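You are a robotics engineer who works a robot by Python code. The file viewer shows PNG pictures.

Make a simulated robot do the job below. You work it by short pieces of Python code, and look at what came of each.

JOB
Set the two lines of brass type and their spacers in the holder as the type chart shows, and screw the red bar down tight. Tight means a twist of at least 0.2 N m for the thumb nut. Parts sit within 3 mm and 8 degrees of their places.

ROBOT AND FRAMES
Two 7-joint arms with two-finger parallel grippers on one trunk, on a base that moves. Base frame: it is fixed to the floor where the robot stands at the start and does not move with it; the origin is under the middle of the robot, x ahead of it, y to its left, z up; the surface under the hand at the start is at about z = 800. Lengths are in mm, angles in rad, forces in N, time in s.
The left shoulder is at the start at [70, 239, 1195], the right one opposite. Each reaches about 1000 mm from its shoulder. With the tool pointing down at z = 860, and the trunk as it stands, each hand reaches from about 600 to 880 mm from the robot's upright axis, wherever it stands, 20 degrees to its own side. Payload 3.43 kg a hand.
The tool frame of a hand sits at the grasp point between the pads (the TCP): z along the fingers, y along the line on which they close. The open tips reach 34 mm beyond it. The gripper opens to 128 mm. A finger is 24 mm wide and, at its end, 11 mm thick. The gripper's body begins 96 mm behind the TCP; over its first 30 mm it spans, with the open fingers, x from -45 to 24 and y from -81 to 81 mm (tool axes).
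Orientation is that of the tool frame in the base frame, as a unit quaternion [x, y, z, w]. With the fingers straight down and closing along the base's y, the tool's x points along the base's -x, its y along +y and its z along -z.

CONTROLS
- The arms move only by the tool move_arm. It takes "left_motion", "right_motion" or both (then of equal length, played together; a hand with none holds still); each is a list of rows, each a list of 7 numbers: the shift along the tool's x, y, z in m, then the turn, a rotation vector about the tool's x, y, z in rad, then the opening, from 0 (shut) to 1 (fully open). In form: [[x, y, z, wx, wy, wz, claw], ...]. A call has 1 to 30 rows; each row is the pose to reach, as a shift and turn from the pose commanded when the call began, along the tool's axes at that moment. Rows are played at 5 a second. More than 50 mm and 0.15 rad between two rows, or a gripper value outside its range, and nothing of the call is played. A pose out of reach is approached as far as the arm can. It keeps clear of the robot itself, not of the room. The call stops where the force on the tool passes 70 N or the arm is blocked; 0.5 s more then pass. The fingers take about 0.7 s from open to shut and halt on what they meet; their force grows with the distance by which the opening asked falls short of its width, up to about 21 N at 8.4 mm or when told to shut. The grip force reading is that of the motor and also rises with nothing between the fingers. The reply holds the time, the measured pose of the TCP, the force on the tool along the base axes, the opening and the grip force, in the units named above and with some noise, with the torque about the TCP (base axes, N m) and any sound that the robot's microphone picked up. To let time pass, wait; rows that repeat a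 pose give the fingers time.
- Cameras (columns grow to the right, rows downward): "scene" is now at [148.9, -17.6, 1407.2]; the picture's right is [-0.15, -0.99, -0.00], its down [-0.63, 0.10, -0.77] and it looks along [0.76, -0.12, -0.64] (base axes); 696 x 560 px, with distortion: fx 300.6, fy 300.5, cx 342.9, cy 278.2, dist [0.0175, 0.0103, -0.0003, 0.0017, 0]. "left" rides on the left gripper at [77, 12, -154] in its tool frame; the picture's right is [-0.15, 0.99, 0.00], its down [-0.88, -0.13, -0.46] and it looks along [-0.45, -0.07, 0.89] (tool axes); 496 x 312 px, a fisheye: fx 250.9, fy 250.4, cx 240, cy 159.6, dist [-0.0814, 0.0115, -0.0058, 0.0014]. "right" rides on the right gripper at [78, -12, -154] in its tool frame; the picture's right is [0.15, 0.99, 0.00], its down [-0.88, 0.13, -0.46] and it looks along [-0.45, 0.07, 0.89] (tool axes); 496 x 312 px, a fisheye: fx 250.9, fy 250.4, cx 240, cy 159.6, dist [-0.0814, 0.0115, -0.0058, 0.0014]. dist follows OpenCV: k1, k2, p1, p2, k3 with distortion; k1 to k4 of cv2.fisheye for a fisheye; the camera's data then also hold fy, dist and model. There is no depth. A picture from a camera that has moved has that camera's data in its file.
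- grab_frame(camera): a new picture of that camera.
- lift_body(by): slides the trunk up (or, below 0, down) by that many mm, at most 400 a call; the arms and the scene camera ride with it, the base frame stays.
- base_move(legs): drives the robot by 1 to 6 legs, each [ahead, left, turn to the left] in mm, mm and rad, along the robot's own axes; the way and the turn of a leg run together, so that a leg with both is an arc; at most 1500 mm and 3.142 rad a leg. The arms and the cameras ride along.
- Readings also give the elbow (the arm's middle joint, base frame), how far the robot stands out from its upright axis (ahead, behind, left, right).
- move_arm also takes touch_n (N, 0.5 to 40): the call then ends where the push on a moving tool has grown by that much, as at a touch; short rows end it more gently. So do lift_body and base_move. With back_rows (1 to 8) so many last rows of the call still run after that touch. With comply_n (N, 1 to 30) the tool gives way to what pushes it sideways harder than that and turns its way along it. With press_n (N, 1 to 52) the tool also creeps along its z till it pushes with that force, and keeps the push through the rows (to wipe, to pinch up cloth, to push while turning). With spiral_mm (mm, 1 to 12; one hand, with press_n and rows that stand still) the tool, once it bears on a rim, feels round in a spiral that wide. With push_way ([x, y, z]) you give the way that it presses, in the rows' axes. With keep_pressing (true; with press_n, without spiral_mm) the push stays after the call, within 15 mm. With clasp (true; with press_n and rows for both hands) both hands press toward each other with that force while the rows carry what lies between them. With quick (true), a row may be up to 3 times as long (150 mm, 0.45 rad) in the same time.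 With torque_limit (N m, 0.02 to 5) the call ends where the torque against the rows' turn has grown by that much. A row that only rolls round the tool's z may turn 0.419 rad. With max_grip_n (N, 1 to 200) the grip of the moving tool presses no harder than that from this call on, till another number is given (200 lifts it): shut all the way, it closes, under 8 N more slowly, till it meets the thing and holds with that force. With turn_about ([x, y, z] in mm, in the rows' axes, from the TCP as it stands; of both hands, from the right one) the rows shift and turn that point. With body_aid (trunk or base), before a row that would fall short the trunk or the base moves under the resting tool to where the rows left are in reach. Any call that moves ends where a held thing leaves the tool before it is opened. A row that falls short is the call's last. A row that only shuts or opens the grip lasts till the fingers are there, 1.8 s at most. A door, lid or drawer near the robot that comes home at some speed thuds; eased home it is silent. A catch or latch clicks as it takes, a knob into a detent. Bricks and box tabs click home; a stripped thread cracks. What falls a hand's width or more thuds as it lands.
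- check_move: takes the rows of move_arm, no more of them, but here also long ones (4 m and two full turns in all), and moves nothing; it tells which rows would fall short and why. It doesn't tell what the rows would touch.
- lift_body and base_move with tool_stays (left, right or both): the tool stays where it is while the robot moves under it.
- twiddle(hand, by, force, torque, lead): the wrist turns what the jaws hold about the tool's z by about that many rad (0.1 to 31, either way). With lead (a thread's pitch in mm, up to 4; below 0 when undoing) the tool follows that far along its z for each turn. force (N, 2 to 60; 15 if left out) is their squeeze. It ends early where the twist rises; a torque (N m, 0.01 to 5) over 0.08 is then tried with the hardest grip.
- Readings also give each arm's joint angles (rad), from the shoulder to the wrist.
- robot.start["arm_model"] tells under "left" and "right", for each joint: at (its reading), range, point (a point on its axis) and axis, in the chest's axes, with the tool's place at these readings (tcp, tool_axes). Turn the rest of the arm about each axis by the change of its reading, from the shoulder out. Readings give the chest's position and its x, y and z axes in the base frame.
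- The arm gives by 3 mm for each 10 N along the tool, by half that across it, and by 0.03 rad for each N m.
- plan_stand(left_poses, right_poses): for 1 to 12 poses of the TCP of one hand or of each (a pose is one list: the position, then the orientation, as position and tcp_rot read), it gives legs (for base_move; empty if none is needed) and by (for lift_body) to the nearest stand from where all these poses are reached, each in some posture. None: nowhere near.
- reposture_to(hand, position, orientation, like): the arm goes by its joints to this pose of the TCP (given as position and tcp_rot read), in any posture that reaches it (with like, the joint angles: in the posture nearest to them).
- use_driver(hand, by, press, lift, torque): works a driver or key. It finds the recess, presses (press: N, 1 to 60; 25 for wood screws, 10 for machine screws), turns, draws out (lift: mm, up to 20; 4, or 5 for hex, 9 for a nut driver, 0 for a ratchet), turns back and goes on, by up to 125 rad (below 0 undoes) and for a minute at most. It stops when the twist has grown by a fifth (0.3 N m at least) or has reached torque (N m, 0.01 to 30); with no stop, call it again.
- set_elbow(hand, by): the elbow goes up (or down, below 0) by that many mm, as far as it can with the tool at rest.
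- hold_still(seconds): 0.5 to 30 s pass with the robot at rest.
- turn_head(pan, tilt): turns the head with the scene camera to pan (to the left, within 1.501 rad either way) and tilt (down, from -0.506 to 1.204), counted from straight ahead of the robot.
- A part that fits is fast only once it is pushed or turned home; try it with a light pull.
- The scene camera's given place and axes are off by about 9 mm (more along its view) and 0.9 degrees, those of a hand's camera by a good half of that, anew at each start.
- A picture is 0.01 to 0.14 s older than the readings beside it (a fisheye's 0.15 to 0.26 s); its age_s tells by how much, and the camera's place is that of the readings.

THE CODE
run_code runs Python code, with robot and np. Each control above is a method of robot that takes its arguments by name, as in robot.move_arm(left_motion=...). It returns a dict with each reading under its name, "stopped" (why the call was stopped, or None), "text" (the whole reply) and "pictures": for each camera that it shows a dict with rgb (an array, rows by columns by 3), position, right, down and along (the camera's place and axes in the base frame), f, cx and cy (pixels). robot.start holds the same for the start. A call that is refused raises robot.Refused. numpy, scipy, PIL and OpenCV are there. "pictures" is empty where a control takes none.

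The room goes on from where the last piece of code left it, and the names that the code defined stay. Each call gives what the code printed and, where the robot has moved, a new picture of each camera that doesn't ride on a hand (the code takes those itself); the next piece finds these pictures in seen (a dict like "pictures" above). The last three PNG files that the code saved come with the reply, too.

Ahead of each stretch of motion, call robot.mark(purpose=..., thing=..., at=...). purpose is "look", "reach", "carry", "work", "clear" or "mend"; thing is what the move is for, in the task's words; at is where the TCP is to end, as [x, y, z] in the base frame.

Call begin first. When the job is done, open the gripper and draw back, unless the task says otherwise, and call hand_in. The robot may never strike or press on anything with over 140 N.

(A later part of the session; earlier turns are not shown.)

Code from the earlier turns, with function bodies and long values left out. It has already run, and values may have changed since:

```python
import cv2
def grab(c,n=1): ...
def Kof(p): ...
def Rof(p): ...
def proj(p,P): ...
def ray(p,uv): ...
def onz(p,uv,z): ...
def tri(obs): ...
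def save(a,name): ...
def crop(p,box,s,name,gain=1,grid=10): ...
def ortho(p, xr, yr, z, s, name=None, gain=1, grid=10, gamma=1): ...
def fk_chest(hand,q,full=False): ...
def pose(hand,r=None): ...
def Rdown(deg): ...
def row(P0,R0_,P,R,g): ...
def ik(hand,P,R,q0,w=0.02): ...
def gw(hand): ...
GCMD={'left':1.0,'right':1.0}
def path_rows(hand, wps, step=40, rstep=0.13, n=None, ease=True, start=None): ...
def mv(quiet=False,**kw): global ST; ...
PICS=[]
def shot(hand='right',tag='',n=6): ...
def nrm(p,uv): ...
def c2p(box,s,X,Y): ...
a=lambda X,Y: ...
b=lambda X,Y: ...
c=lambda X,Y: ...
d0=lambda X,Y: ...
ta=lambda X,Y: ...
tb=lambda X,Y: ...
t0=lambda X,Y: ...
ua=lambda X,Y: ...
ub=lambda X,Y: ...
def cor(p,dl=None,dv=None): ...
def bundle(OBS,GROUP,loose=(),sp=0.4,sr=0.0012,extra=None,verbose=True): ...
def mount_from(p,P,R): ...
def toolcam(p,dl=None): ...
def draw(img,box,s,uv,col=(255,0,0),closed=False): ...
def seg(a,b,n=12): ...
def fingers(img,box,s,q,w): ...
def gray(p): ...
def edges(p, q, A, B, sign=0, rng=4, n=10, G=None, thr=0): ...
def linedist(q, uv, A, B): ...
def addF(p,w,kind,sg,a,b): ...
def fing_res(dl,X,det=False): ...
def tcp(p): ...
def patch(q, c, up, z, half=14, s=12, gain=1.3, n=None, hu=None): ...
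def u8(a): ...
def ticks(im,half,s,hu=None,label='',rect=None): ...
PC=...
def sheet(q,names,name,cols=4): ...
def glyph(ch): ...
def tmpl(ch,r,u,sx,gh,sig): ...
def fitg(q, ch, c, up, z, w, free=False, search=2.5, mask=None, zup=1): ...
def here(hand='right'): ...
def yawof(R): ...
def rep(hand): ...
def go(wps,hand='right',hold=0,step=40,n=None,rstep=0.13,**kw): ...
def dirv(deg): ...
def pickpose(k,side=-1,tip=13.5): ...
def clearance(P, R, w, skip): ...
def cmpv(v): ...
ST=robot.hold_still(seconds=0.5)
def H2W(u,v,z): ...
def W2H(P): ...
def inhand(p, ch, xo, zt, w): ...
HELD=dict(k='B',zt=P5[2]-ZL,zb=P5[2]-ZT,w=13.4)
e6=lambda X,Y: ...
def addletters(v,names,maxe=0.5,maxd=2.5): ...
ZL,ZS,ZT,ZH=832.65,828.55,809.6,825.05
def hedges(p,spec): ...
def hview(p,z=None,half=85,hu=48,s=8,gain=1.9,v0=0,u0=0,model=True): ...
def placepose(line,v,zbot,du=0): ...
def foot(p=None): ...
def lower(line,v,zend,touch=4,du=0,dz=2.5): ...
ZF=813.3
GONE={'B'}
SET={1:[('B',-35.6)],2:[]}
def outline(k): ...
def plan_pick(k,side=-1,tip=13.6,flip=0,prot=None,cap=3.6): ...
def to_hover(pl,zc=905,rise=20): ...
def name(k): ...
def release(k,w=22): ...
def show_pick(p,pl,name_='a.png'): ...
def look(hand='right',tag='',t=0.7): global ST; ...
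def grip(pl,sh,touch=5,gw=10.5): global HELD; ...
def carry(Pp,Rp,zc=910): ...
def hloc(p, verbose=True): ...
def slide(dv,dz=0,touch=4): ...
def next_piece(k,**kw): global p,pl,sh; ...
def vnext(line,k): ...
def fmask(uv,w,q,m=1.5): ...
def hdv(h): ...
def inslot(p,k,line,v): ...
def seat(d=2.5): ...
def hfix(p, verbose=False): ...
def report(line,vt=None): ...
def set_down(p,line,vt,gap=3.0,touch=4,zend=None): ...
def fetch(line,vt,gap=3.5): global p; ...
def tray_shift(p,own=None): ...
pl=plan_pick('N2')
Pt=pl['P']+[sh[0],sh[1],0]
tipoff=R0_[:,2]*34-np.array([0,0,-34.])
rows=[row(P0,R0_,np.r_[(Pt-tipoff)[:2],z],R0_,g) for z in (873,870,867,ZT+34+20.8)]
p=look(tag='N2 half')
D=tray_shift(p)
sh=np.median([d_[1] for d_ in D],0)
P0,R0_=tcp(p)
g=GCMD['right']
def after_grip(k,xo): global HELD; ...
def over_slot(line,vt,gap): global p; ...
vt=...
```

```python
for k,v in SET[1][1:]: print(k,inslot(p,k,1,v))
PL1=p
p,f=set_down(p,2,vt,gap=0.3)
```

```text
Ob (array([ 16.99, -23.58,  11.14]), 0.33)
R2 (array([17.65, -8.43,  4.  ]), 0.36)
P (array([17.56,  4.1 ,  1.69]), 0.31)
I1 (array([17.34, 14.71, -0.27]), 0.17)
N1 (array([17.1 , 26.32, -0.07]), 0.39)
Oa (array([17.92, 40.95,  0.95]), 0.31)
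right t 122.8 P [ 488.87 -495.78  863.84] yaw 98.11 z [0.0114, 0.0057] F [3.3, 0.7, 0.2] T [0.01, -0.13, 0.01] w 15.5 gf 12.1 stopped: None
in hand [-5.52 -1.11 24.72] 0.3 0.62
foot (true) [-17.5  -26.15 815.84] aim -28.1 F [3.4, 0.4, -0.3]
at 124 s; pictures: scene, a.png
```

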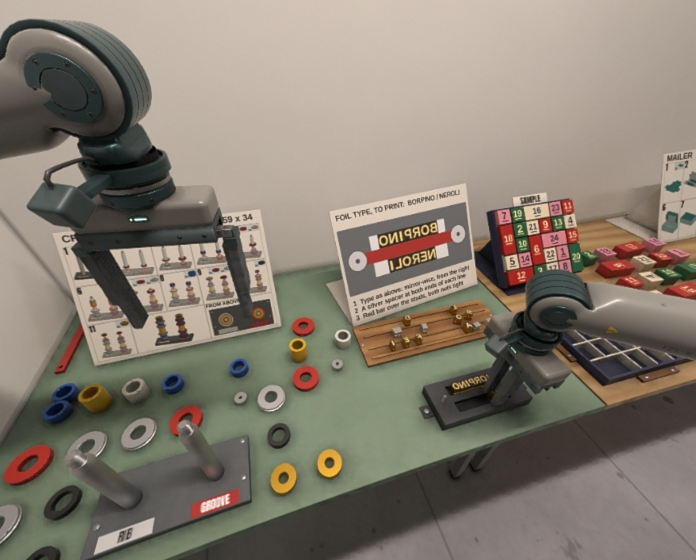

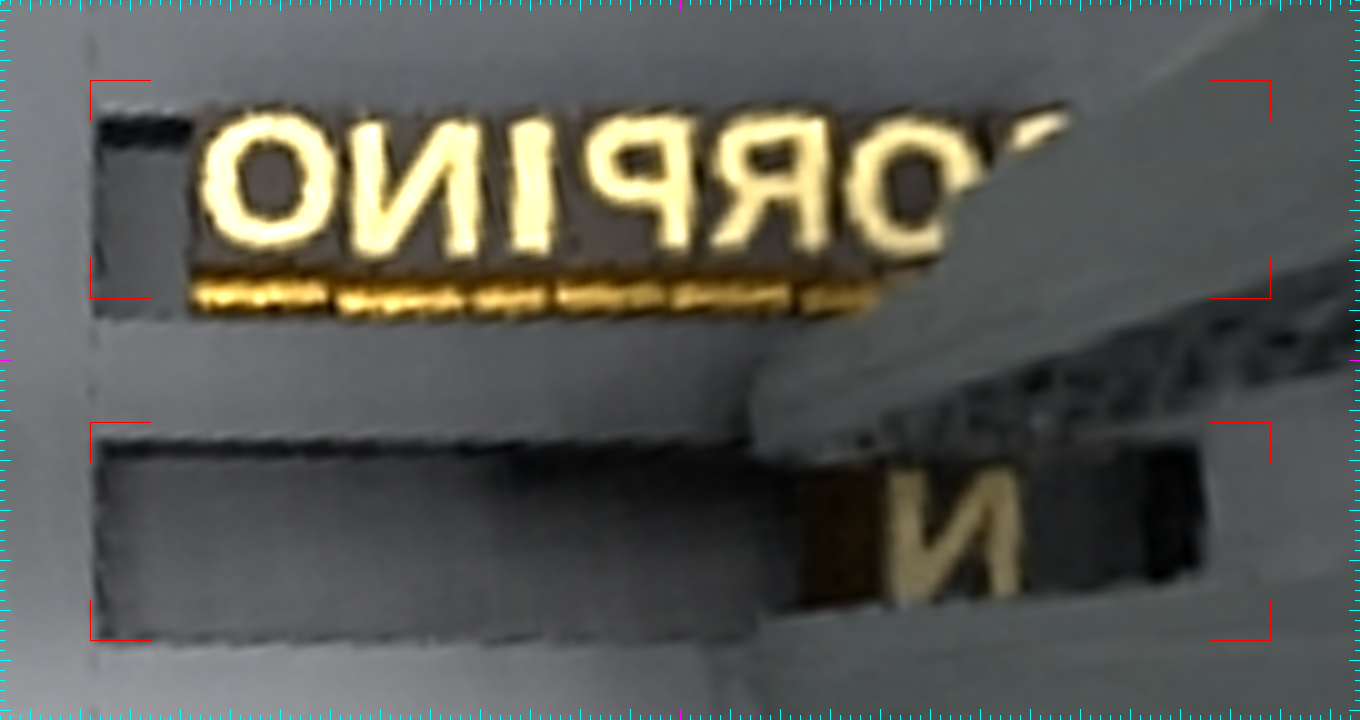

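```python
SET[1]=[('B',-38.2),('Ob',-23.6),('R2',-8.5),('P',4.1),('I1',14.7),('N1',26.3),('Oa',41.0)]
def seat(dv=0,du=0,d=2.5):
    g=GCMD['right'];mv(right_motion=[[dv/2000,du/1000,d/2000,0,0,0,g],[dv/1000,du/1000,d/1000,0,0,0,g]],touch_n=3)
seat(-.7,.9,2.4)
SET[2]=[('N2',-26.6)]
def release(k,w=21.5):
    P,R=here();robot.mark(purpose='clear',thing=name(k),at=(P+[0,0,20]).tolist())
    mv(right_motion=[[0,0,0,0,0,0,w/128]],quiet=True)
next_piece('E')
```

```text
right t 124.7 P [ 488.53 -497.02  861.08] yaw 98.08 z [0.0062, 0.0049] F [0.9, -0.8, 0.4] T [-0.04, -0.01, 0.01] w 15.5 gf 11.7 stopped: stopped in row 2 (right hand): the force on the tool changed by as much as was asked; the commanded pose now lies on the row's line, as far along as the tool got
   ["stopped in row 2 (right hand): the force on the tool changed by as much as was asked; the commanded pose now lies on the row's line, as far along as the tool got"]
clearances [3.6, 3.6]
right t 127.9 P [ 648.67 -359.53  875.35] yaw 98.07 z [-0.0058, -0.001] F [0.0, -0.7, 0.1] T [0.0, -0.01, 0.0] w 22.3 gf 0.1 stopped: None
right t 128.6 P [ 649.06 -359.78  875.15] yaw 98.07 z [-0.0045, -0.0007] F [0.4, -0.2, -0.1] T [0.04, 0.03, 0.03] w 22.3 gf 0.1 stopped: None
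('I2', array([1.38, 0.61]), 0.23, 0.2)
('E', array([1.19, 0.71]), 0.42, 1.4)
shift [1.24 0.68]
at 129 s; pictures: scene, a.png
```

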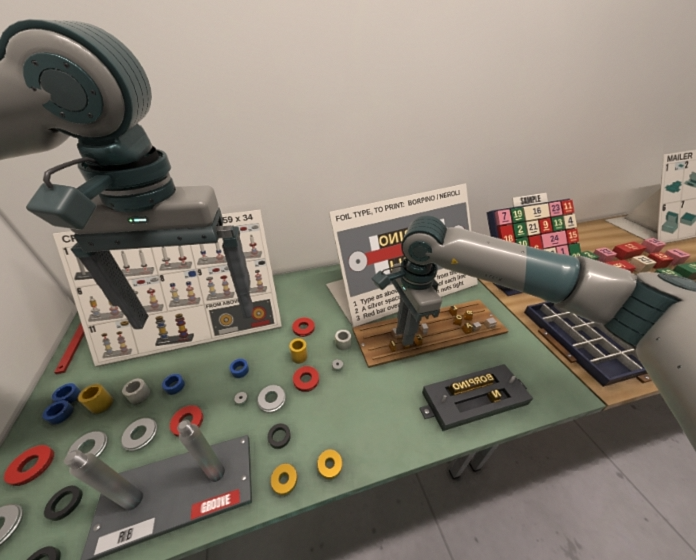

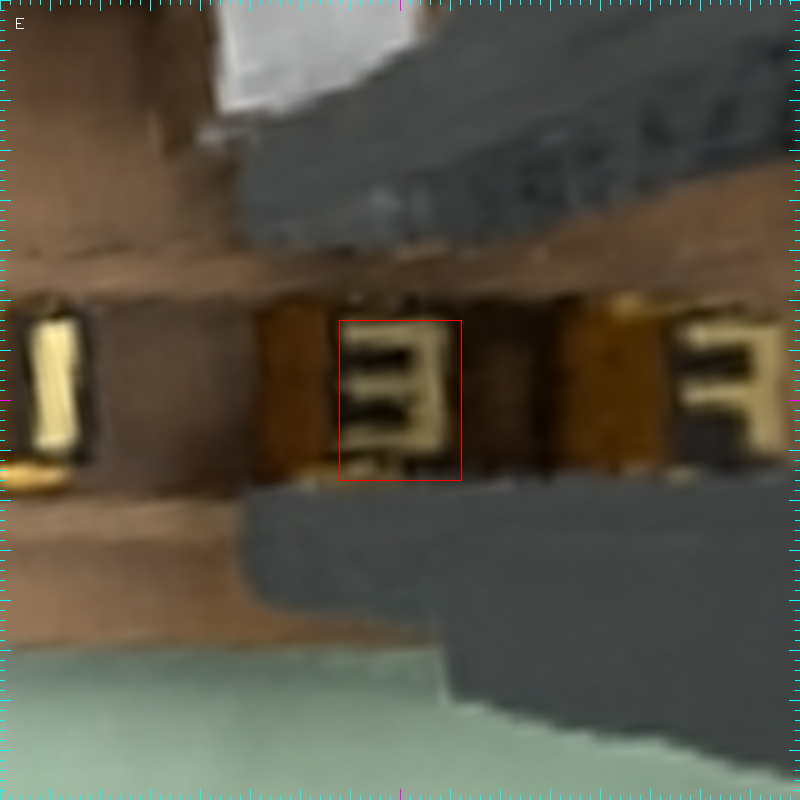

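```python
def fetch(line,vt,gap=3.5):
    if not grip(pl,sh): print('GRIP FAILED');return
    over_slot(line,vt,gap)
vt=vnext(2,'E');fetch(2,vt)
print(inslot(p,'N',2,SET[2][-1][1]))
```

```text
right t 129.8 P [ 646.12 -360.54  857.89] yaw 98.12 z [0.0019, 0.0007] F [0.0, -0.3, 0.3] T [-0.03, -0.01, 0.0] w 22.3 gf 0.1 stopped: None
right t 130.8 P [ 646.58 -360.55  858.14] yaw 98.14 z [0.0014, 0.0013] F [0.3, -0.5, -0.2] T [0.01, -0.05, 0.02] w 15.6 gf 12.3 stopped: None
right t 133.1 P [ 486.01 -479.88  876.24] yaw 98.19 z [0.0006, 0.001] F [-0.1, -0.4, -1.0] T [0.01, 0.02, 0.0] w 15.6 gf 12.7 stopped: None
fix [ 0.58 -0.12 -0.54 -0.02] {'N': (0.0, 21), 'F': (0.0, 27), 's2L': (0.17, 9), 's2R': (-0.1, 4), 's1L': (-0.14, 9), 'L': (-0.21, 8), 'L2': (-0.1, 8)}
in hand [-7.64 -0.62 25.48] -1.0 0.62 planned x -7.1 zt 25.5
foot (true) [-18.45 -11.58 827.47] w 15.6
(array([-17.43, -26.66,   1.39]), 0.58)
at 134 s; pictures: scene, a.png
```

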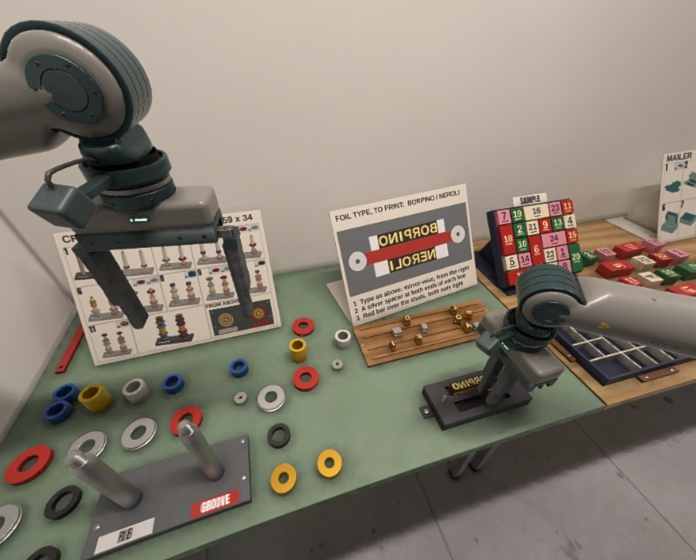

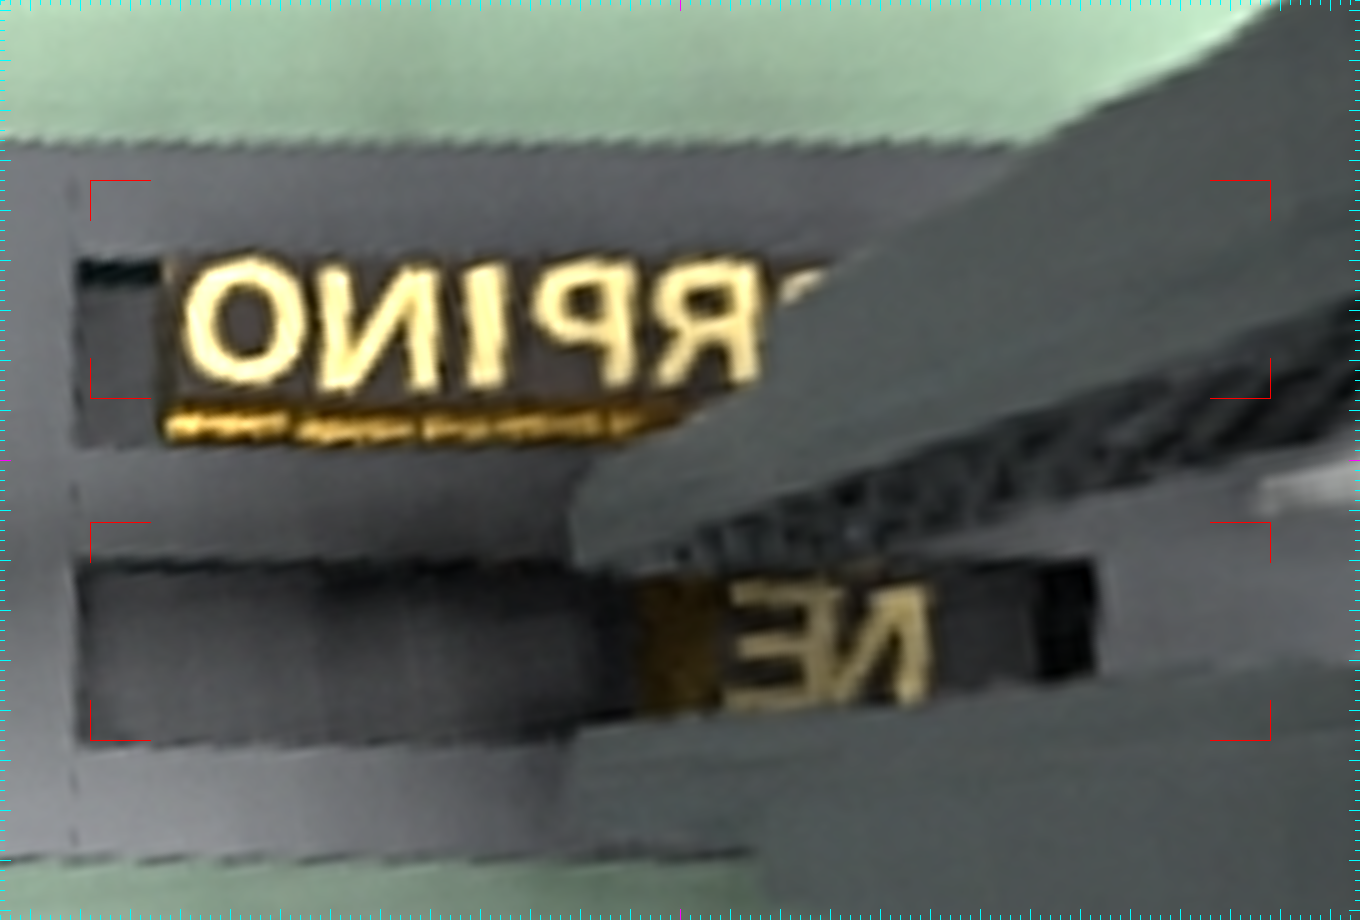

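```python
p,f=set_down(p,2,vt-.9,gap=3.6,zend=ZF+.1)
```

```text
right t 135.6 P [ 487.23 -480.18  863.33] yaw 97.93 z [0.0003, -0.0003] F [-1.8, -0.4, -0.2] T [0.05, 0.08, 0.01] w 15.5 gf 12.2 stopped: None
in hand [-7.02 -0.54 25.49] -1.4 0.55
foot (true) [-17.1  -13.31 814.19] aim -14.100000000000001 F [-1.3, -0.8, -0.4]
   N2 [-17.56 -27.03   3.05] 0.5 was -26.6
at 136 s; pictures: scene, a.png
```

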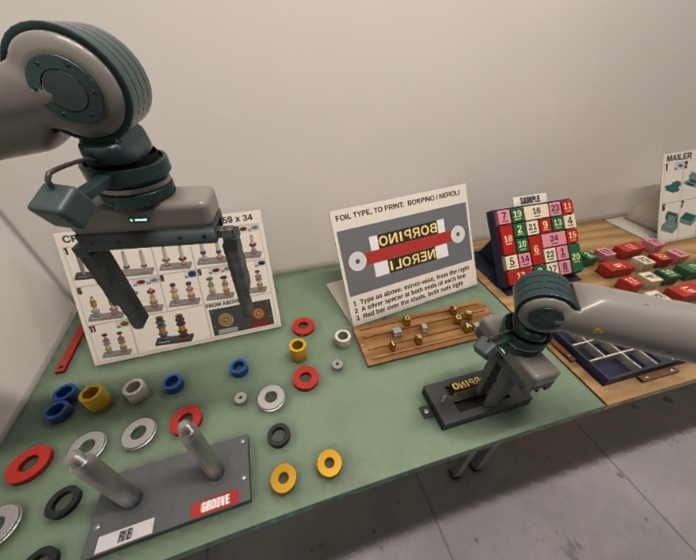

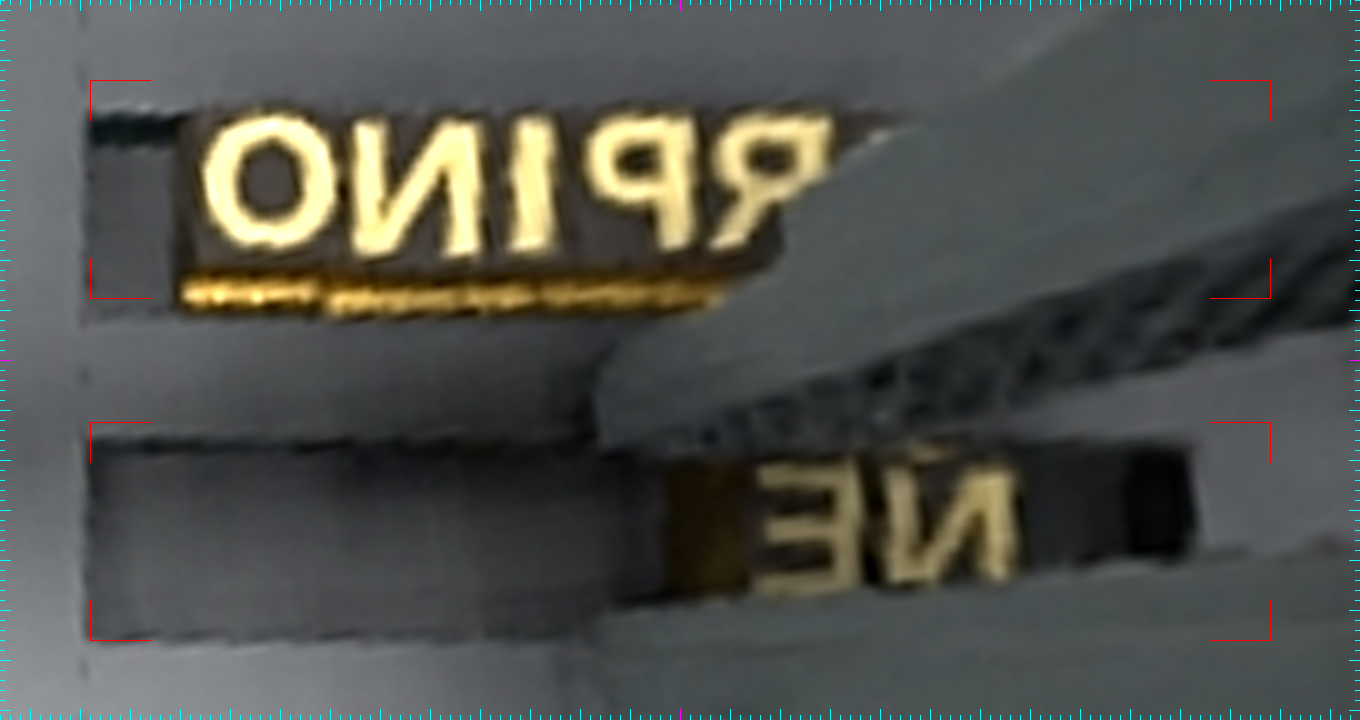

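```python
SET[2]=[('N2',-27.0),('E',-12.9)]
for pr in (2,1.2,0,-1,-2,-3,-4.9):
    a_=plan_pick('R1',prot=pr);GONE.add('R1');b_=plan_pick('Oc',prot=pr,flip=180);c_=plan_pick('Oc',prot=pr);GONE.discard('R1');print(pr,'R1',a_['cl'],'Oc flip',b_['cl'],'Oc',c_['cl'])
for v in PICS:
    if v['tag'] in('hover R2','hover B settled','B gripped'):
        print(v['tag'],[(k,fitg(cor(v),k[0],PC[k][:2],PC[k][2],ZL,PC[k][3],search=2)[0][:3]) for k in ('R1','Oc')])
v=[v for v in PICS if v['tag']=='B gripped'][0]
im=u8(patch(cor(v),(695,-545),0,ZL-1,half=42,s=12,gain=1.5))
for k in ('R1','Oc','A','Sn2','L'):
    O=outline(k)[[0,20,41,21]];cv2.polylines(im,[np.int32(np.c_[(42-(O[:,1]+545))*12,(42-(O[:,0]-695))*12])],True,(255,0,0),1)
save(ticks(im,42,12),'a.png')
```

```text
2 R1 [0.7, 3.6] Oc flip [3.6, 3.6] Oc [3.6, -1.7]
1.2 R1 [0.7, 3.6] Oc flip [3.6, 3.6] Oc [3.6, -1.1]
0 R1 [0.7, 3.6] Oc flip [3.6, 3.6] Oc [3.6, -0.4]
-1 R1 [0.7, 3.6] Oc flip [3.6, 3.6] Oc [3.6, 0.2]
-2 R1 [0.7, 3.6] Oc flip [3.3, 3.6] Oc [3.6, 0.7]
-3 R1 [0.7, 3.6] Oc flip [2.7, 3.6] Oc [3.6, 1.3]
-4.9 R1 [2.1, 3.6] Oc flip [1.7, 3.6] Oc [3.6, 2.3]
hover B settled [('R1', array([ 712.27, -557.15,   73.61])), ('Oc', array([ 700.96, -522.92,   60.88]))]
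B gripped [('R1', array([ 711.66, -557.21,   72.79])), ('Oc', array([ 700.35, -522.79,   62.38]))]
hover R2 [('R1', array([ 712.4 , -558.03,   73.2 ])), ('Oc', array([ 701.08, -523.67,   66.95]))]
at 136 s; pictures: a.png
```

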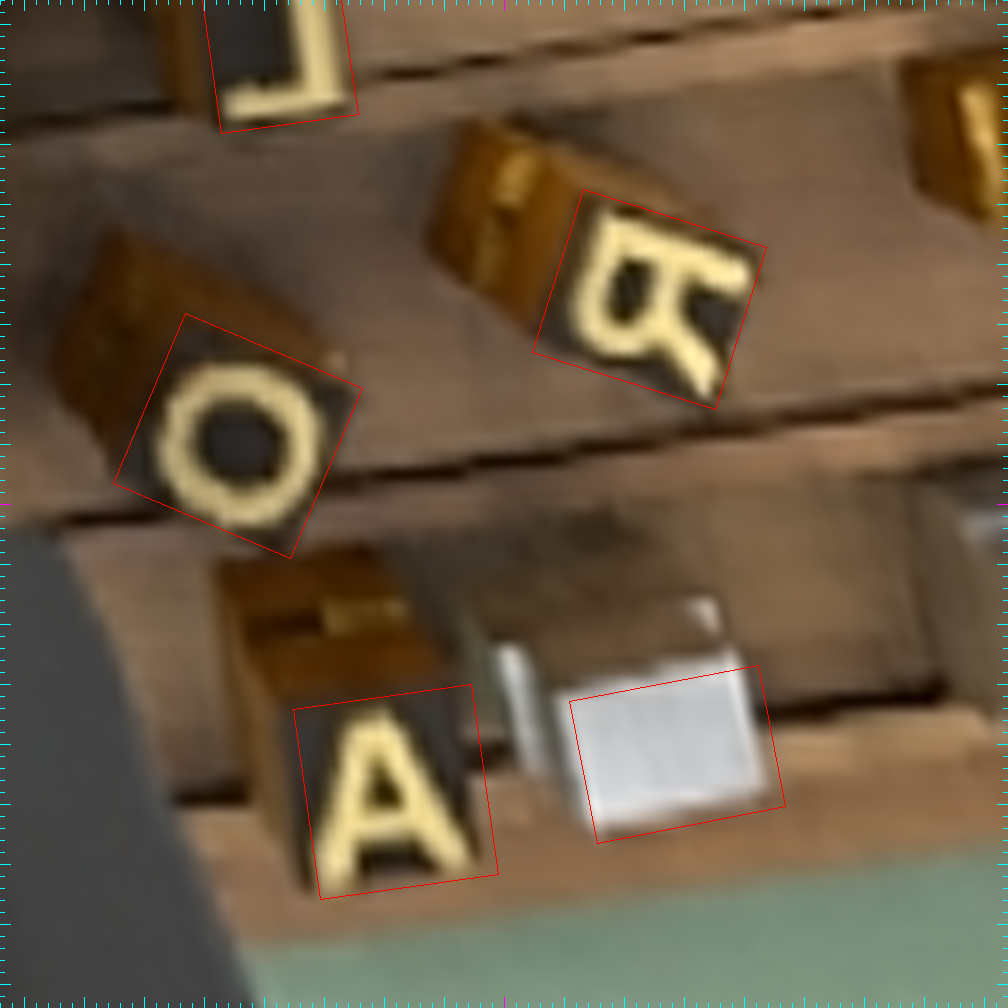

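```python
PC['R1'][2]=71.5;PC['Oc'][2]=66
next_piece('R1',prot=-5.8)
```

```text
clearances [3.4, 3.6]
right t 140.0 P [ 708.2  -555.12  873.51] yaw 161.55 z [0.0003, 0.0014] F [0.5, -0.1, -0.8] T [-0.03, 0.01, 0.03] w 22.4 gf 0.2 stopped: None
right t 140.7 P [ 709.98 -554.27  874.69] yaw 161.44 z [0.0023, -0.0006] F [-0.1, -0.3, -0.4] T [-0.01, -0.01, 0.01] w 22.4 gf 0.0 stopped: None
('Oc', array([1.36, 0.94]), 0.32, -3.2)
('R1', array([1.29, 0.76]), 0.34, 2.7)
shift [1.31 0.81]
at 141 s; pictures: scene, a.png
```

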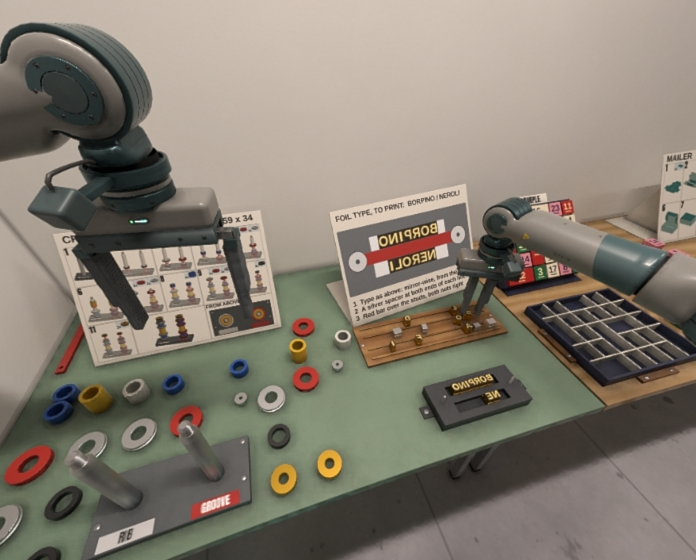

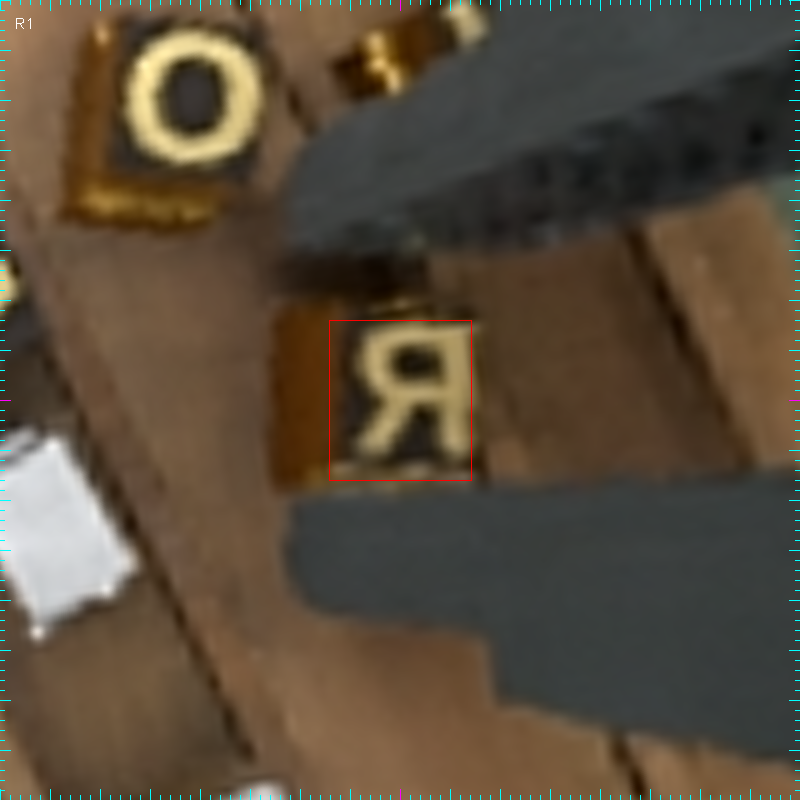

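```python
fetch(2,7.6,gap=1.5)
```

```text
right t 142.1 P [ 716.53 -558.08  856.39] yaw 161.37 z [0.0008, -0.0019] F [0.0, 0.4, -0.9] T [-0.01, 0.0, 0.04] w 22.4 gf 0.0 stopped: None
right t 142.7 P [ 715.83 -558.19  856.66] yaw 161.88 z [0.0007, -0.0007] F [0.1, 1.0, 1.2] T [0.06, 0.0, 0.0] w 15.5 gf 10.7 stopped: None
right t 145.5 P [ 486.88 -466.9   876.63] yaw 98.02 z [-0.0054, -0.0033] F [-0.2, -0.3, -1.0] T [-0.03, -0.02, 0.02] w 15.5 gf 10.4 stopped: None
fix [ 0.18 -0.15 -0.94  0.15] {'N': (-0.0, 19), 'F': (-0.05, 24), 's2L': (-0.0, 9), 's1L': (-0.0, 9), 'L': (-0.0, 8), 'L2': (-0.11, 8)}
in hand [ 2.91 -0.47 24.01] 2.4 0.48 planned x 0.9 zt 24.0
foot (true) [-16.29  11.31 828.96] w 15.5
at 146 s; pictures: scene, a.png
```

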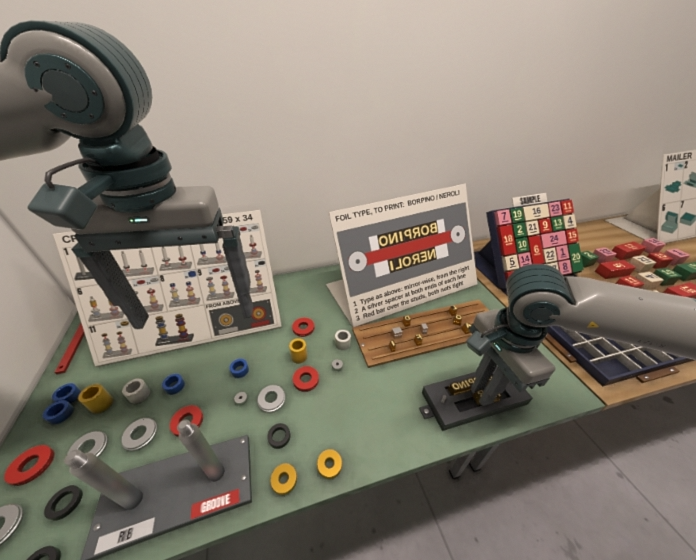

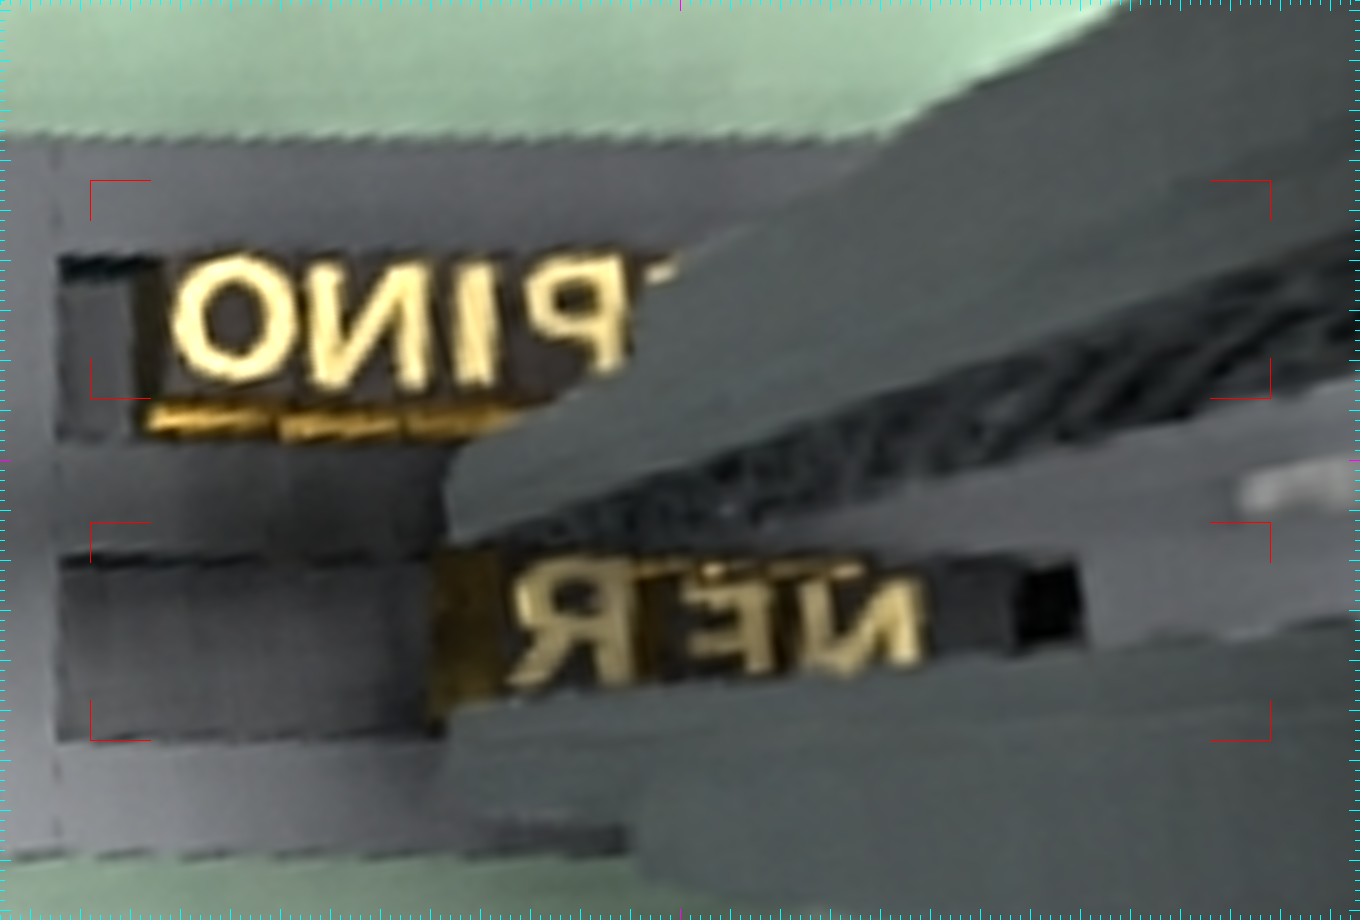

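```python
p,f=set_down(p,2,9.6,gap=1.2,zend=ZF+.1)
```

```text
right t 148.1 P [ 486.37 -469.62  860.76] yaw 98.11 z [-0.0028, -0.003] F [1.4, 0.4, -0.6] T [0.01, -0.05, 0.02] w 15.5 gf 10.7 stopped: None
in hand [ 2.91 -0.48 24.01] 2.9 0.47
foot (true) [-17.33   8.86 813.94] aim 9.6 F [0.6, 0.6, -0.4]
   N2 [-17.42 -26.99   1.57] 0.44 was -27.0
   E [-17.4  -12.5    0.63] 0.36 was -12.9
at 149 s; pictures: scene, a.png
```

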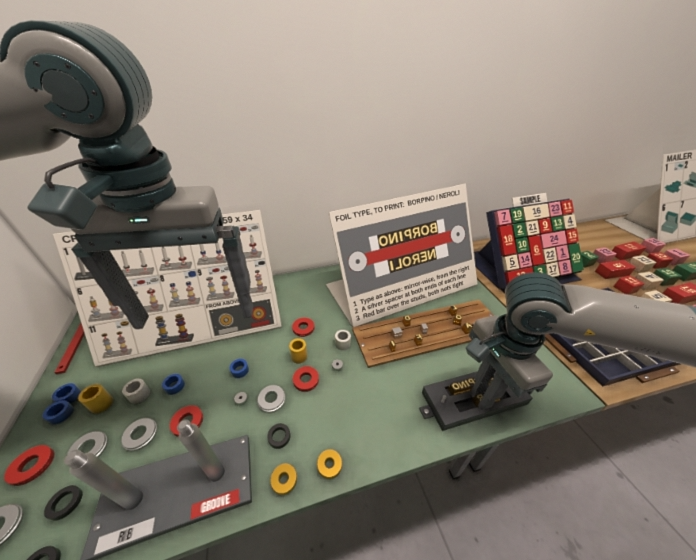

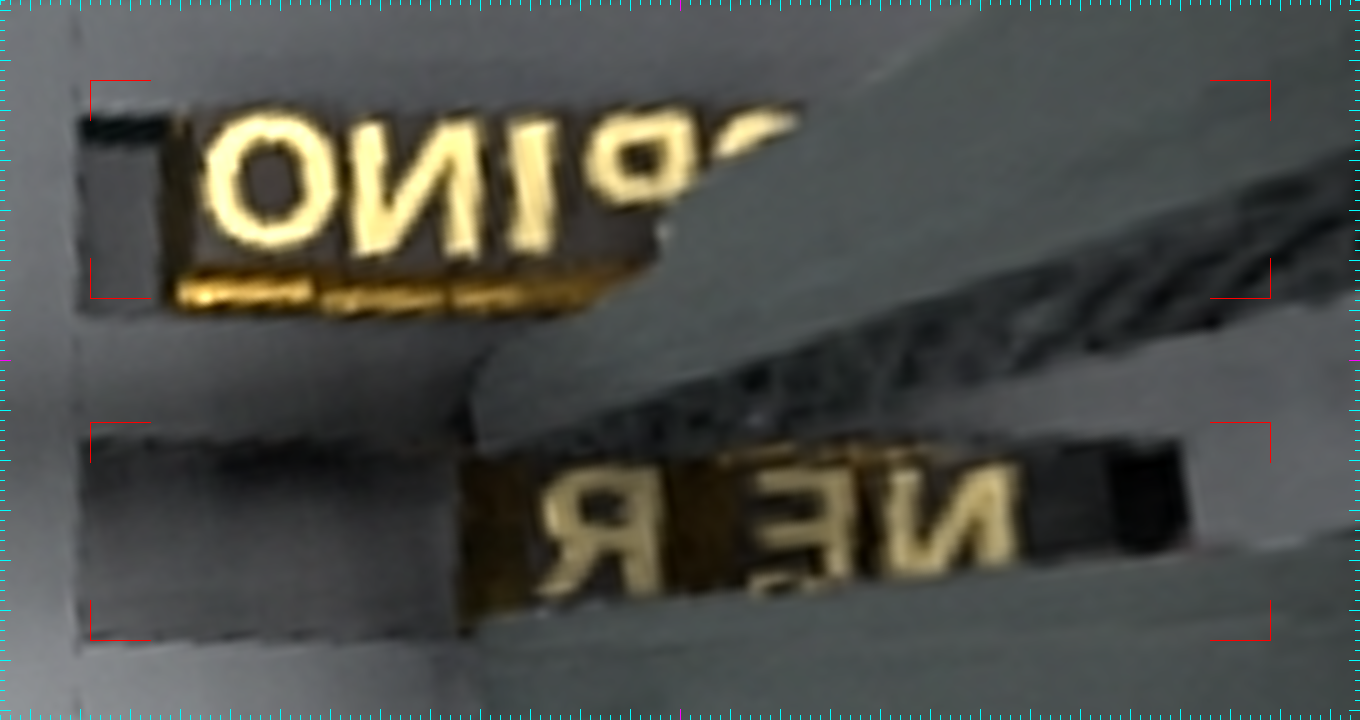

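```python
SET[2]=[('N2',-27.0),('E',-12.5),('R1',8.9)]
PC['Oc'][2]=65
next_piece('Oc',flip=180)
```

```text
clearances [3.6, 3.6]
right t 153.7 P [ 705.65 -526.2   876.01] yaw -24.99 z [0.0005, -0.0023] F [0.2, -0.2, 0.3] T [-0.03, -0.02, 0.0] w 21.6 gf 0.1 stopped: None
right t 154.4 P [ 705.53 -526.17  876.14] yaw -24.89 z [0.0026, -0.0031] F [0.2, 0.4, -0.6] T [-0.04, 0.0, -0.01] w 21.6 gf 0.1 stopped: None
('Oc', array([-0.01, -0.2 ]), 0.47, 4.3)
('L', array([ 0.25, -0.07]), 0.27, -0.8)
shift [ 0.06 -0.16]
at 154 s; pictures: scene, a.png
```

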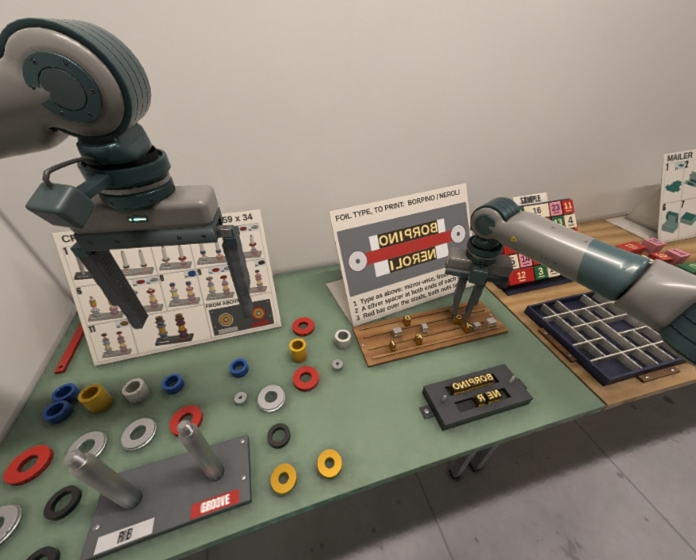

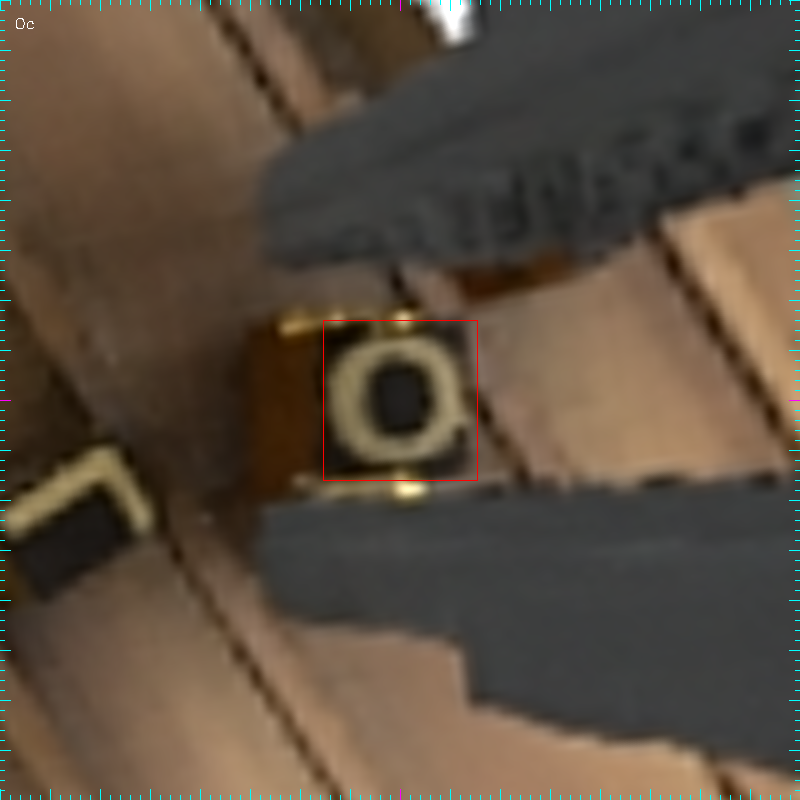

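```python
fetch(2,14.0,gap=13)
```

```text
right t 155.8 P [ 705.8  -525.43  855.65] yaw -25.29 z [0.0007, 0.0047] F [-0.9, -0.3, 0.1] T [-0.02, 0.02, 0.0] w 21.6 gf 0.0 stopped: None
right t 156.8 P [ 706.77 -525.15  856.14] yaw -25.33 z [-0.0015, 0.0056] F [0.9, 0.5, 1.3] T [-0.02, 0.01, 0.0] w 15.3 gf 12.0 stopped: None
right t 161.1 P [ 483.4  -442.28  876.11] yaw 98.23 z [-0.0031, -0.0011] F [0.3, -0.3, -0.3] T [0.05, -0.02, 0.0] w 15.3 gf 12.7 stopped: None
fix [-0.55 -0.84 -0.57  0.06] {'N': (-0.0, 13), 'F': (-0.01, 19), 's2L': (0.17, 9), 's1L': (-0.19, 9)}
in hand [-5.64 -0.47 23.49] 11.1 0.59 planned x -5.5 zt 23.5
foot (true) [-16.27  27.49 828.91] w 15.3
at 162 s; pictures: scene, a.png
```

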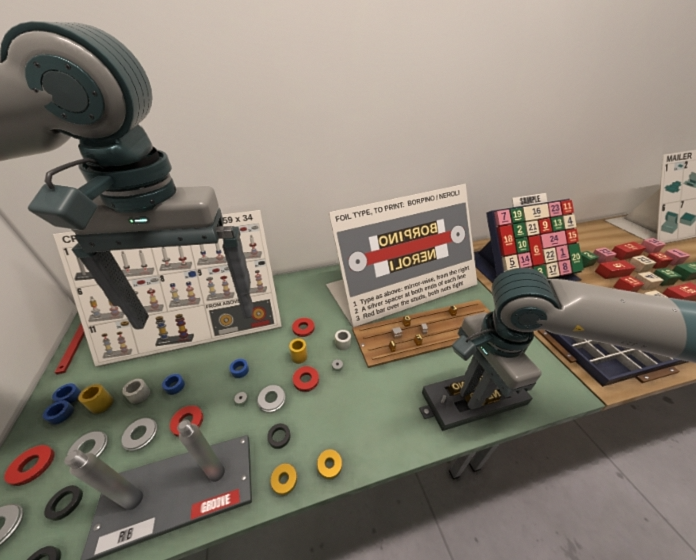

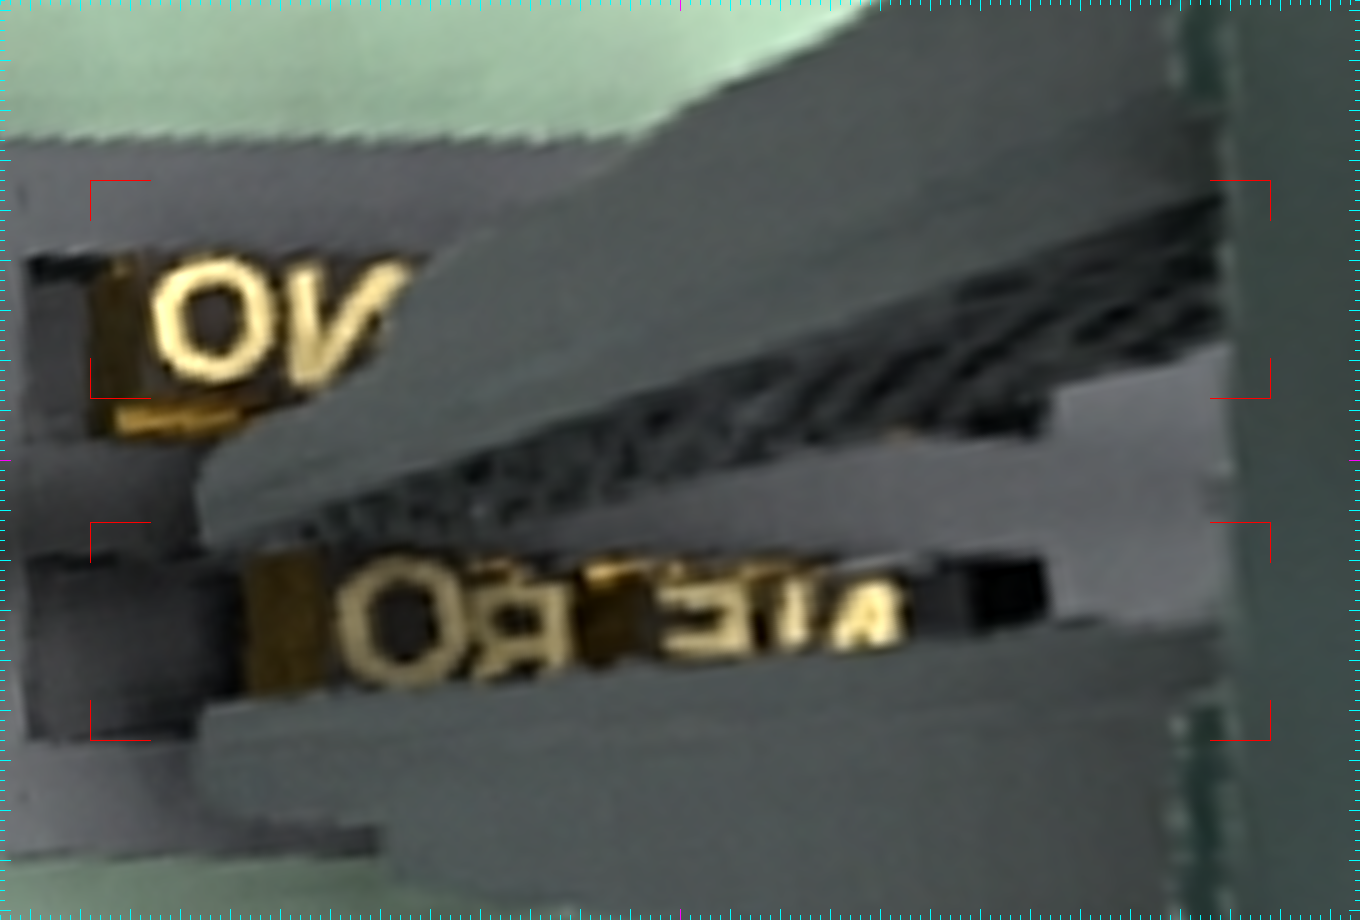

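```python
SET[2]=[('N2',-27.0),('E',-13.5),('R1',-0.3)]
p,f=set_down(p,2,13.6,gap=13.3,zend=ZF+.5)
```

```text
right t 164.4 P [ 482.95 -455.92  860.36] yaw 98.13 z [-0.0012, 0.0015] F [0.2, 0.9, 0.9] T [0.05, 0.01, -0.03] w 15.3 gf 12.5 stopped: None
in hand [-5.59 -0.48 23.49] 7.2 0.53
foot (true) [-17.43  13.89 813.08] aim 13.6 F [0.4, 1.3, 3.1]
   N2 [-17.8  -26.76   1.6 ] 0.38 was -27.0
   E [-17.42 -13.16   0.41] 0.42 was -13.5
   R1 [-17.49  -0.02   2.53] 0.39 was -0.3
at 165 s; pictures: scene, a.png
```

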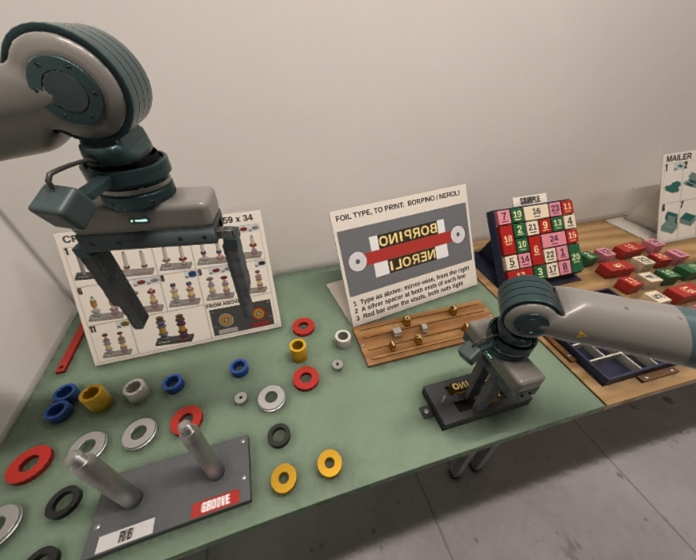

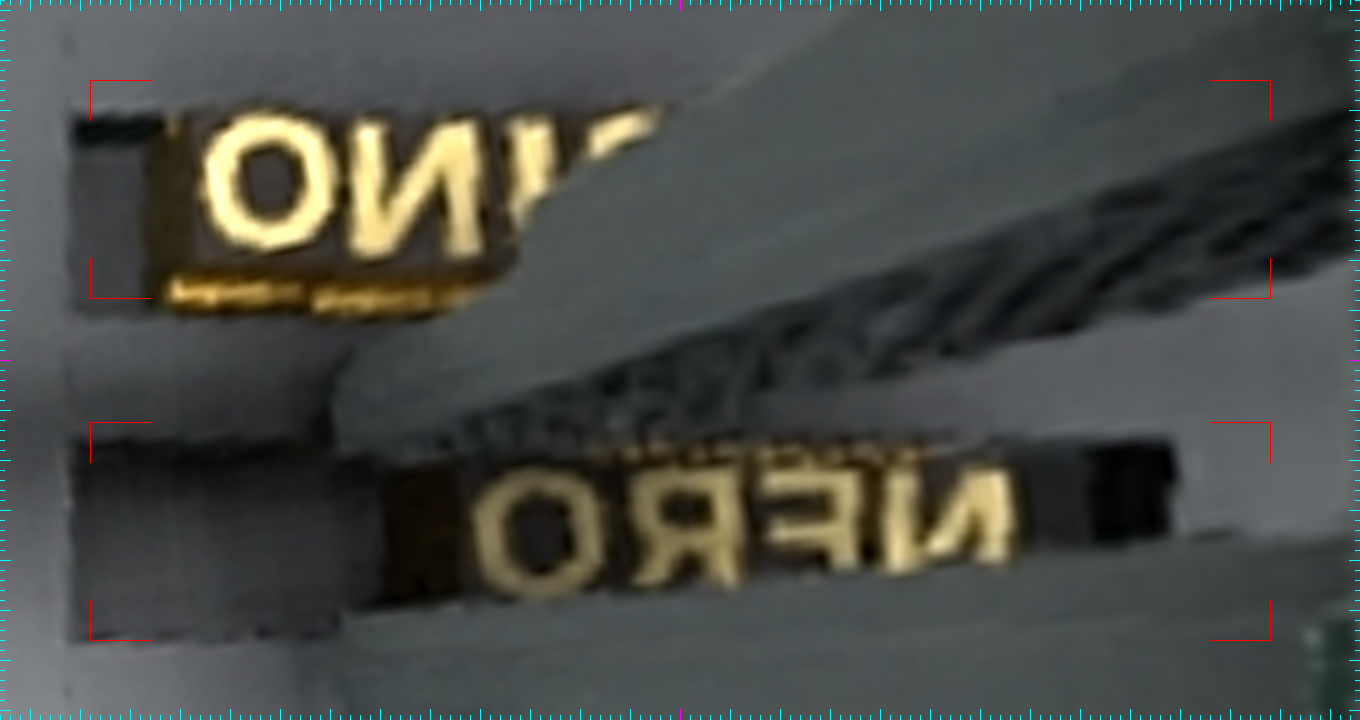

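```python
SET[2]=[('N2',-26.9),('E',-13.3),('R1',-0.1),('Oc',14.0)]
next_piece('L')
```

```text
clearances [3.6, 3.6]
right t 168.3 P [ 734.36 -520.8   876.16] yaw 98.50 z [-0.0063, 0.0013] F [0.4, -0.2, -0.3] T [0.04, -0.01, 0.01] w 22.8 gf 0.1 stopped: None
right t 169.0 P [ 734.26 -521.23  875.08] yaw 98.55 z [-0.0042, 0.0016] F [-0.4, -0.3, 1.8] T [-0.02, 0.02, -0.03] w 22.8 gf 0.1 stopped: None
('L', array([ 1.49, -0.78]), 0.48, -1.0)
shift [ 1.49 -0.78]
at 169 s; pictures: scene, a.png
```

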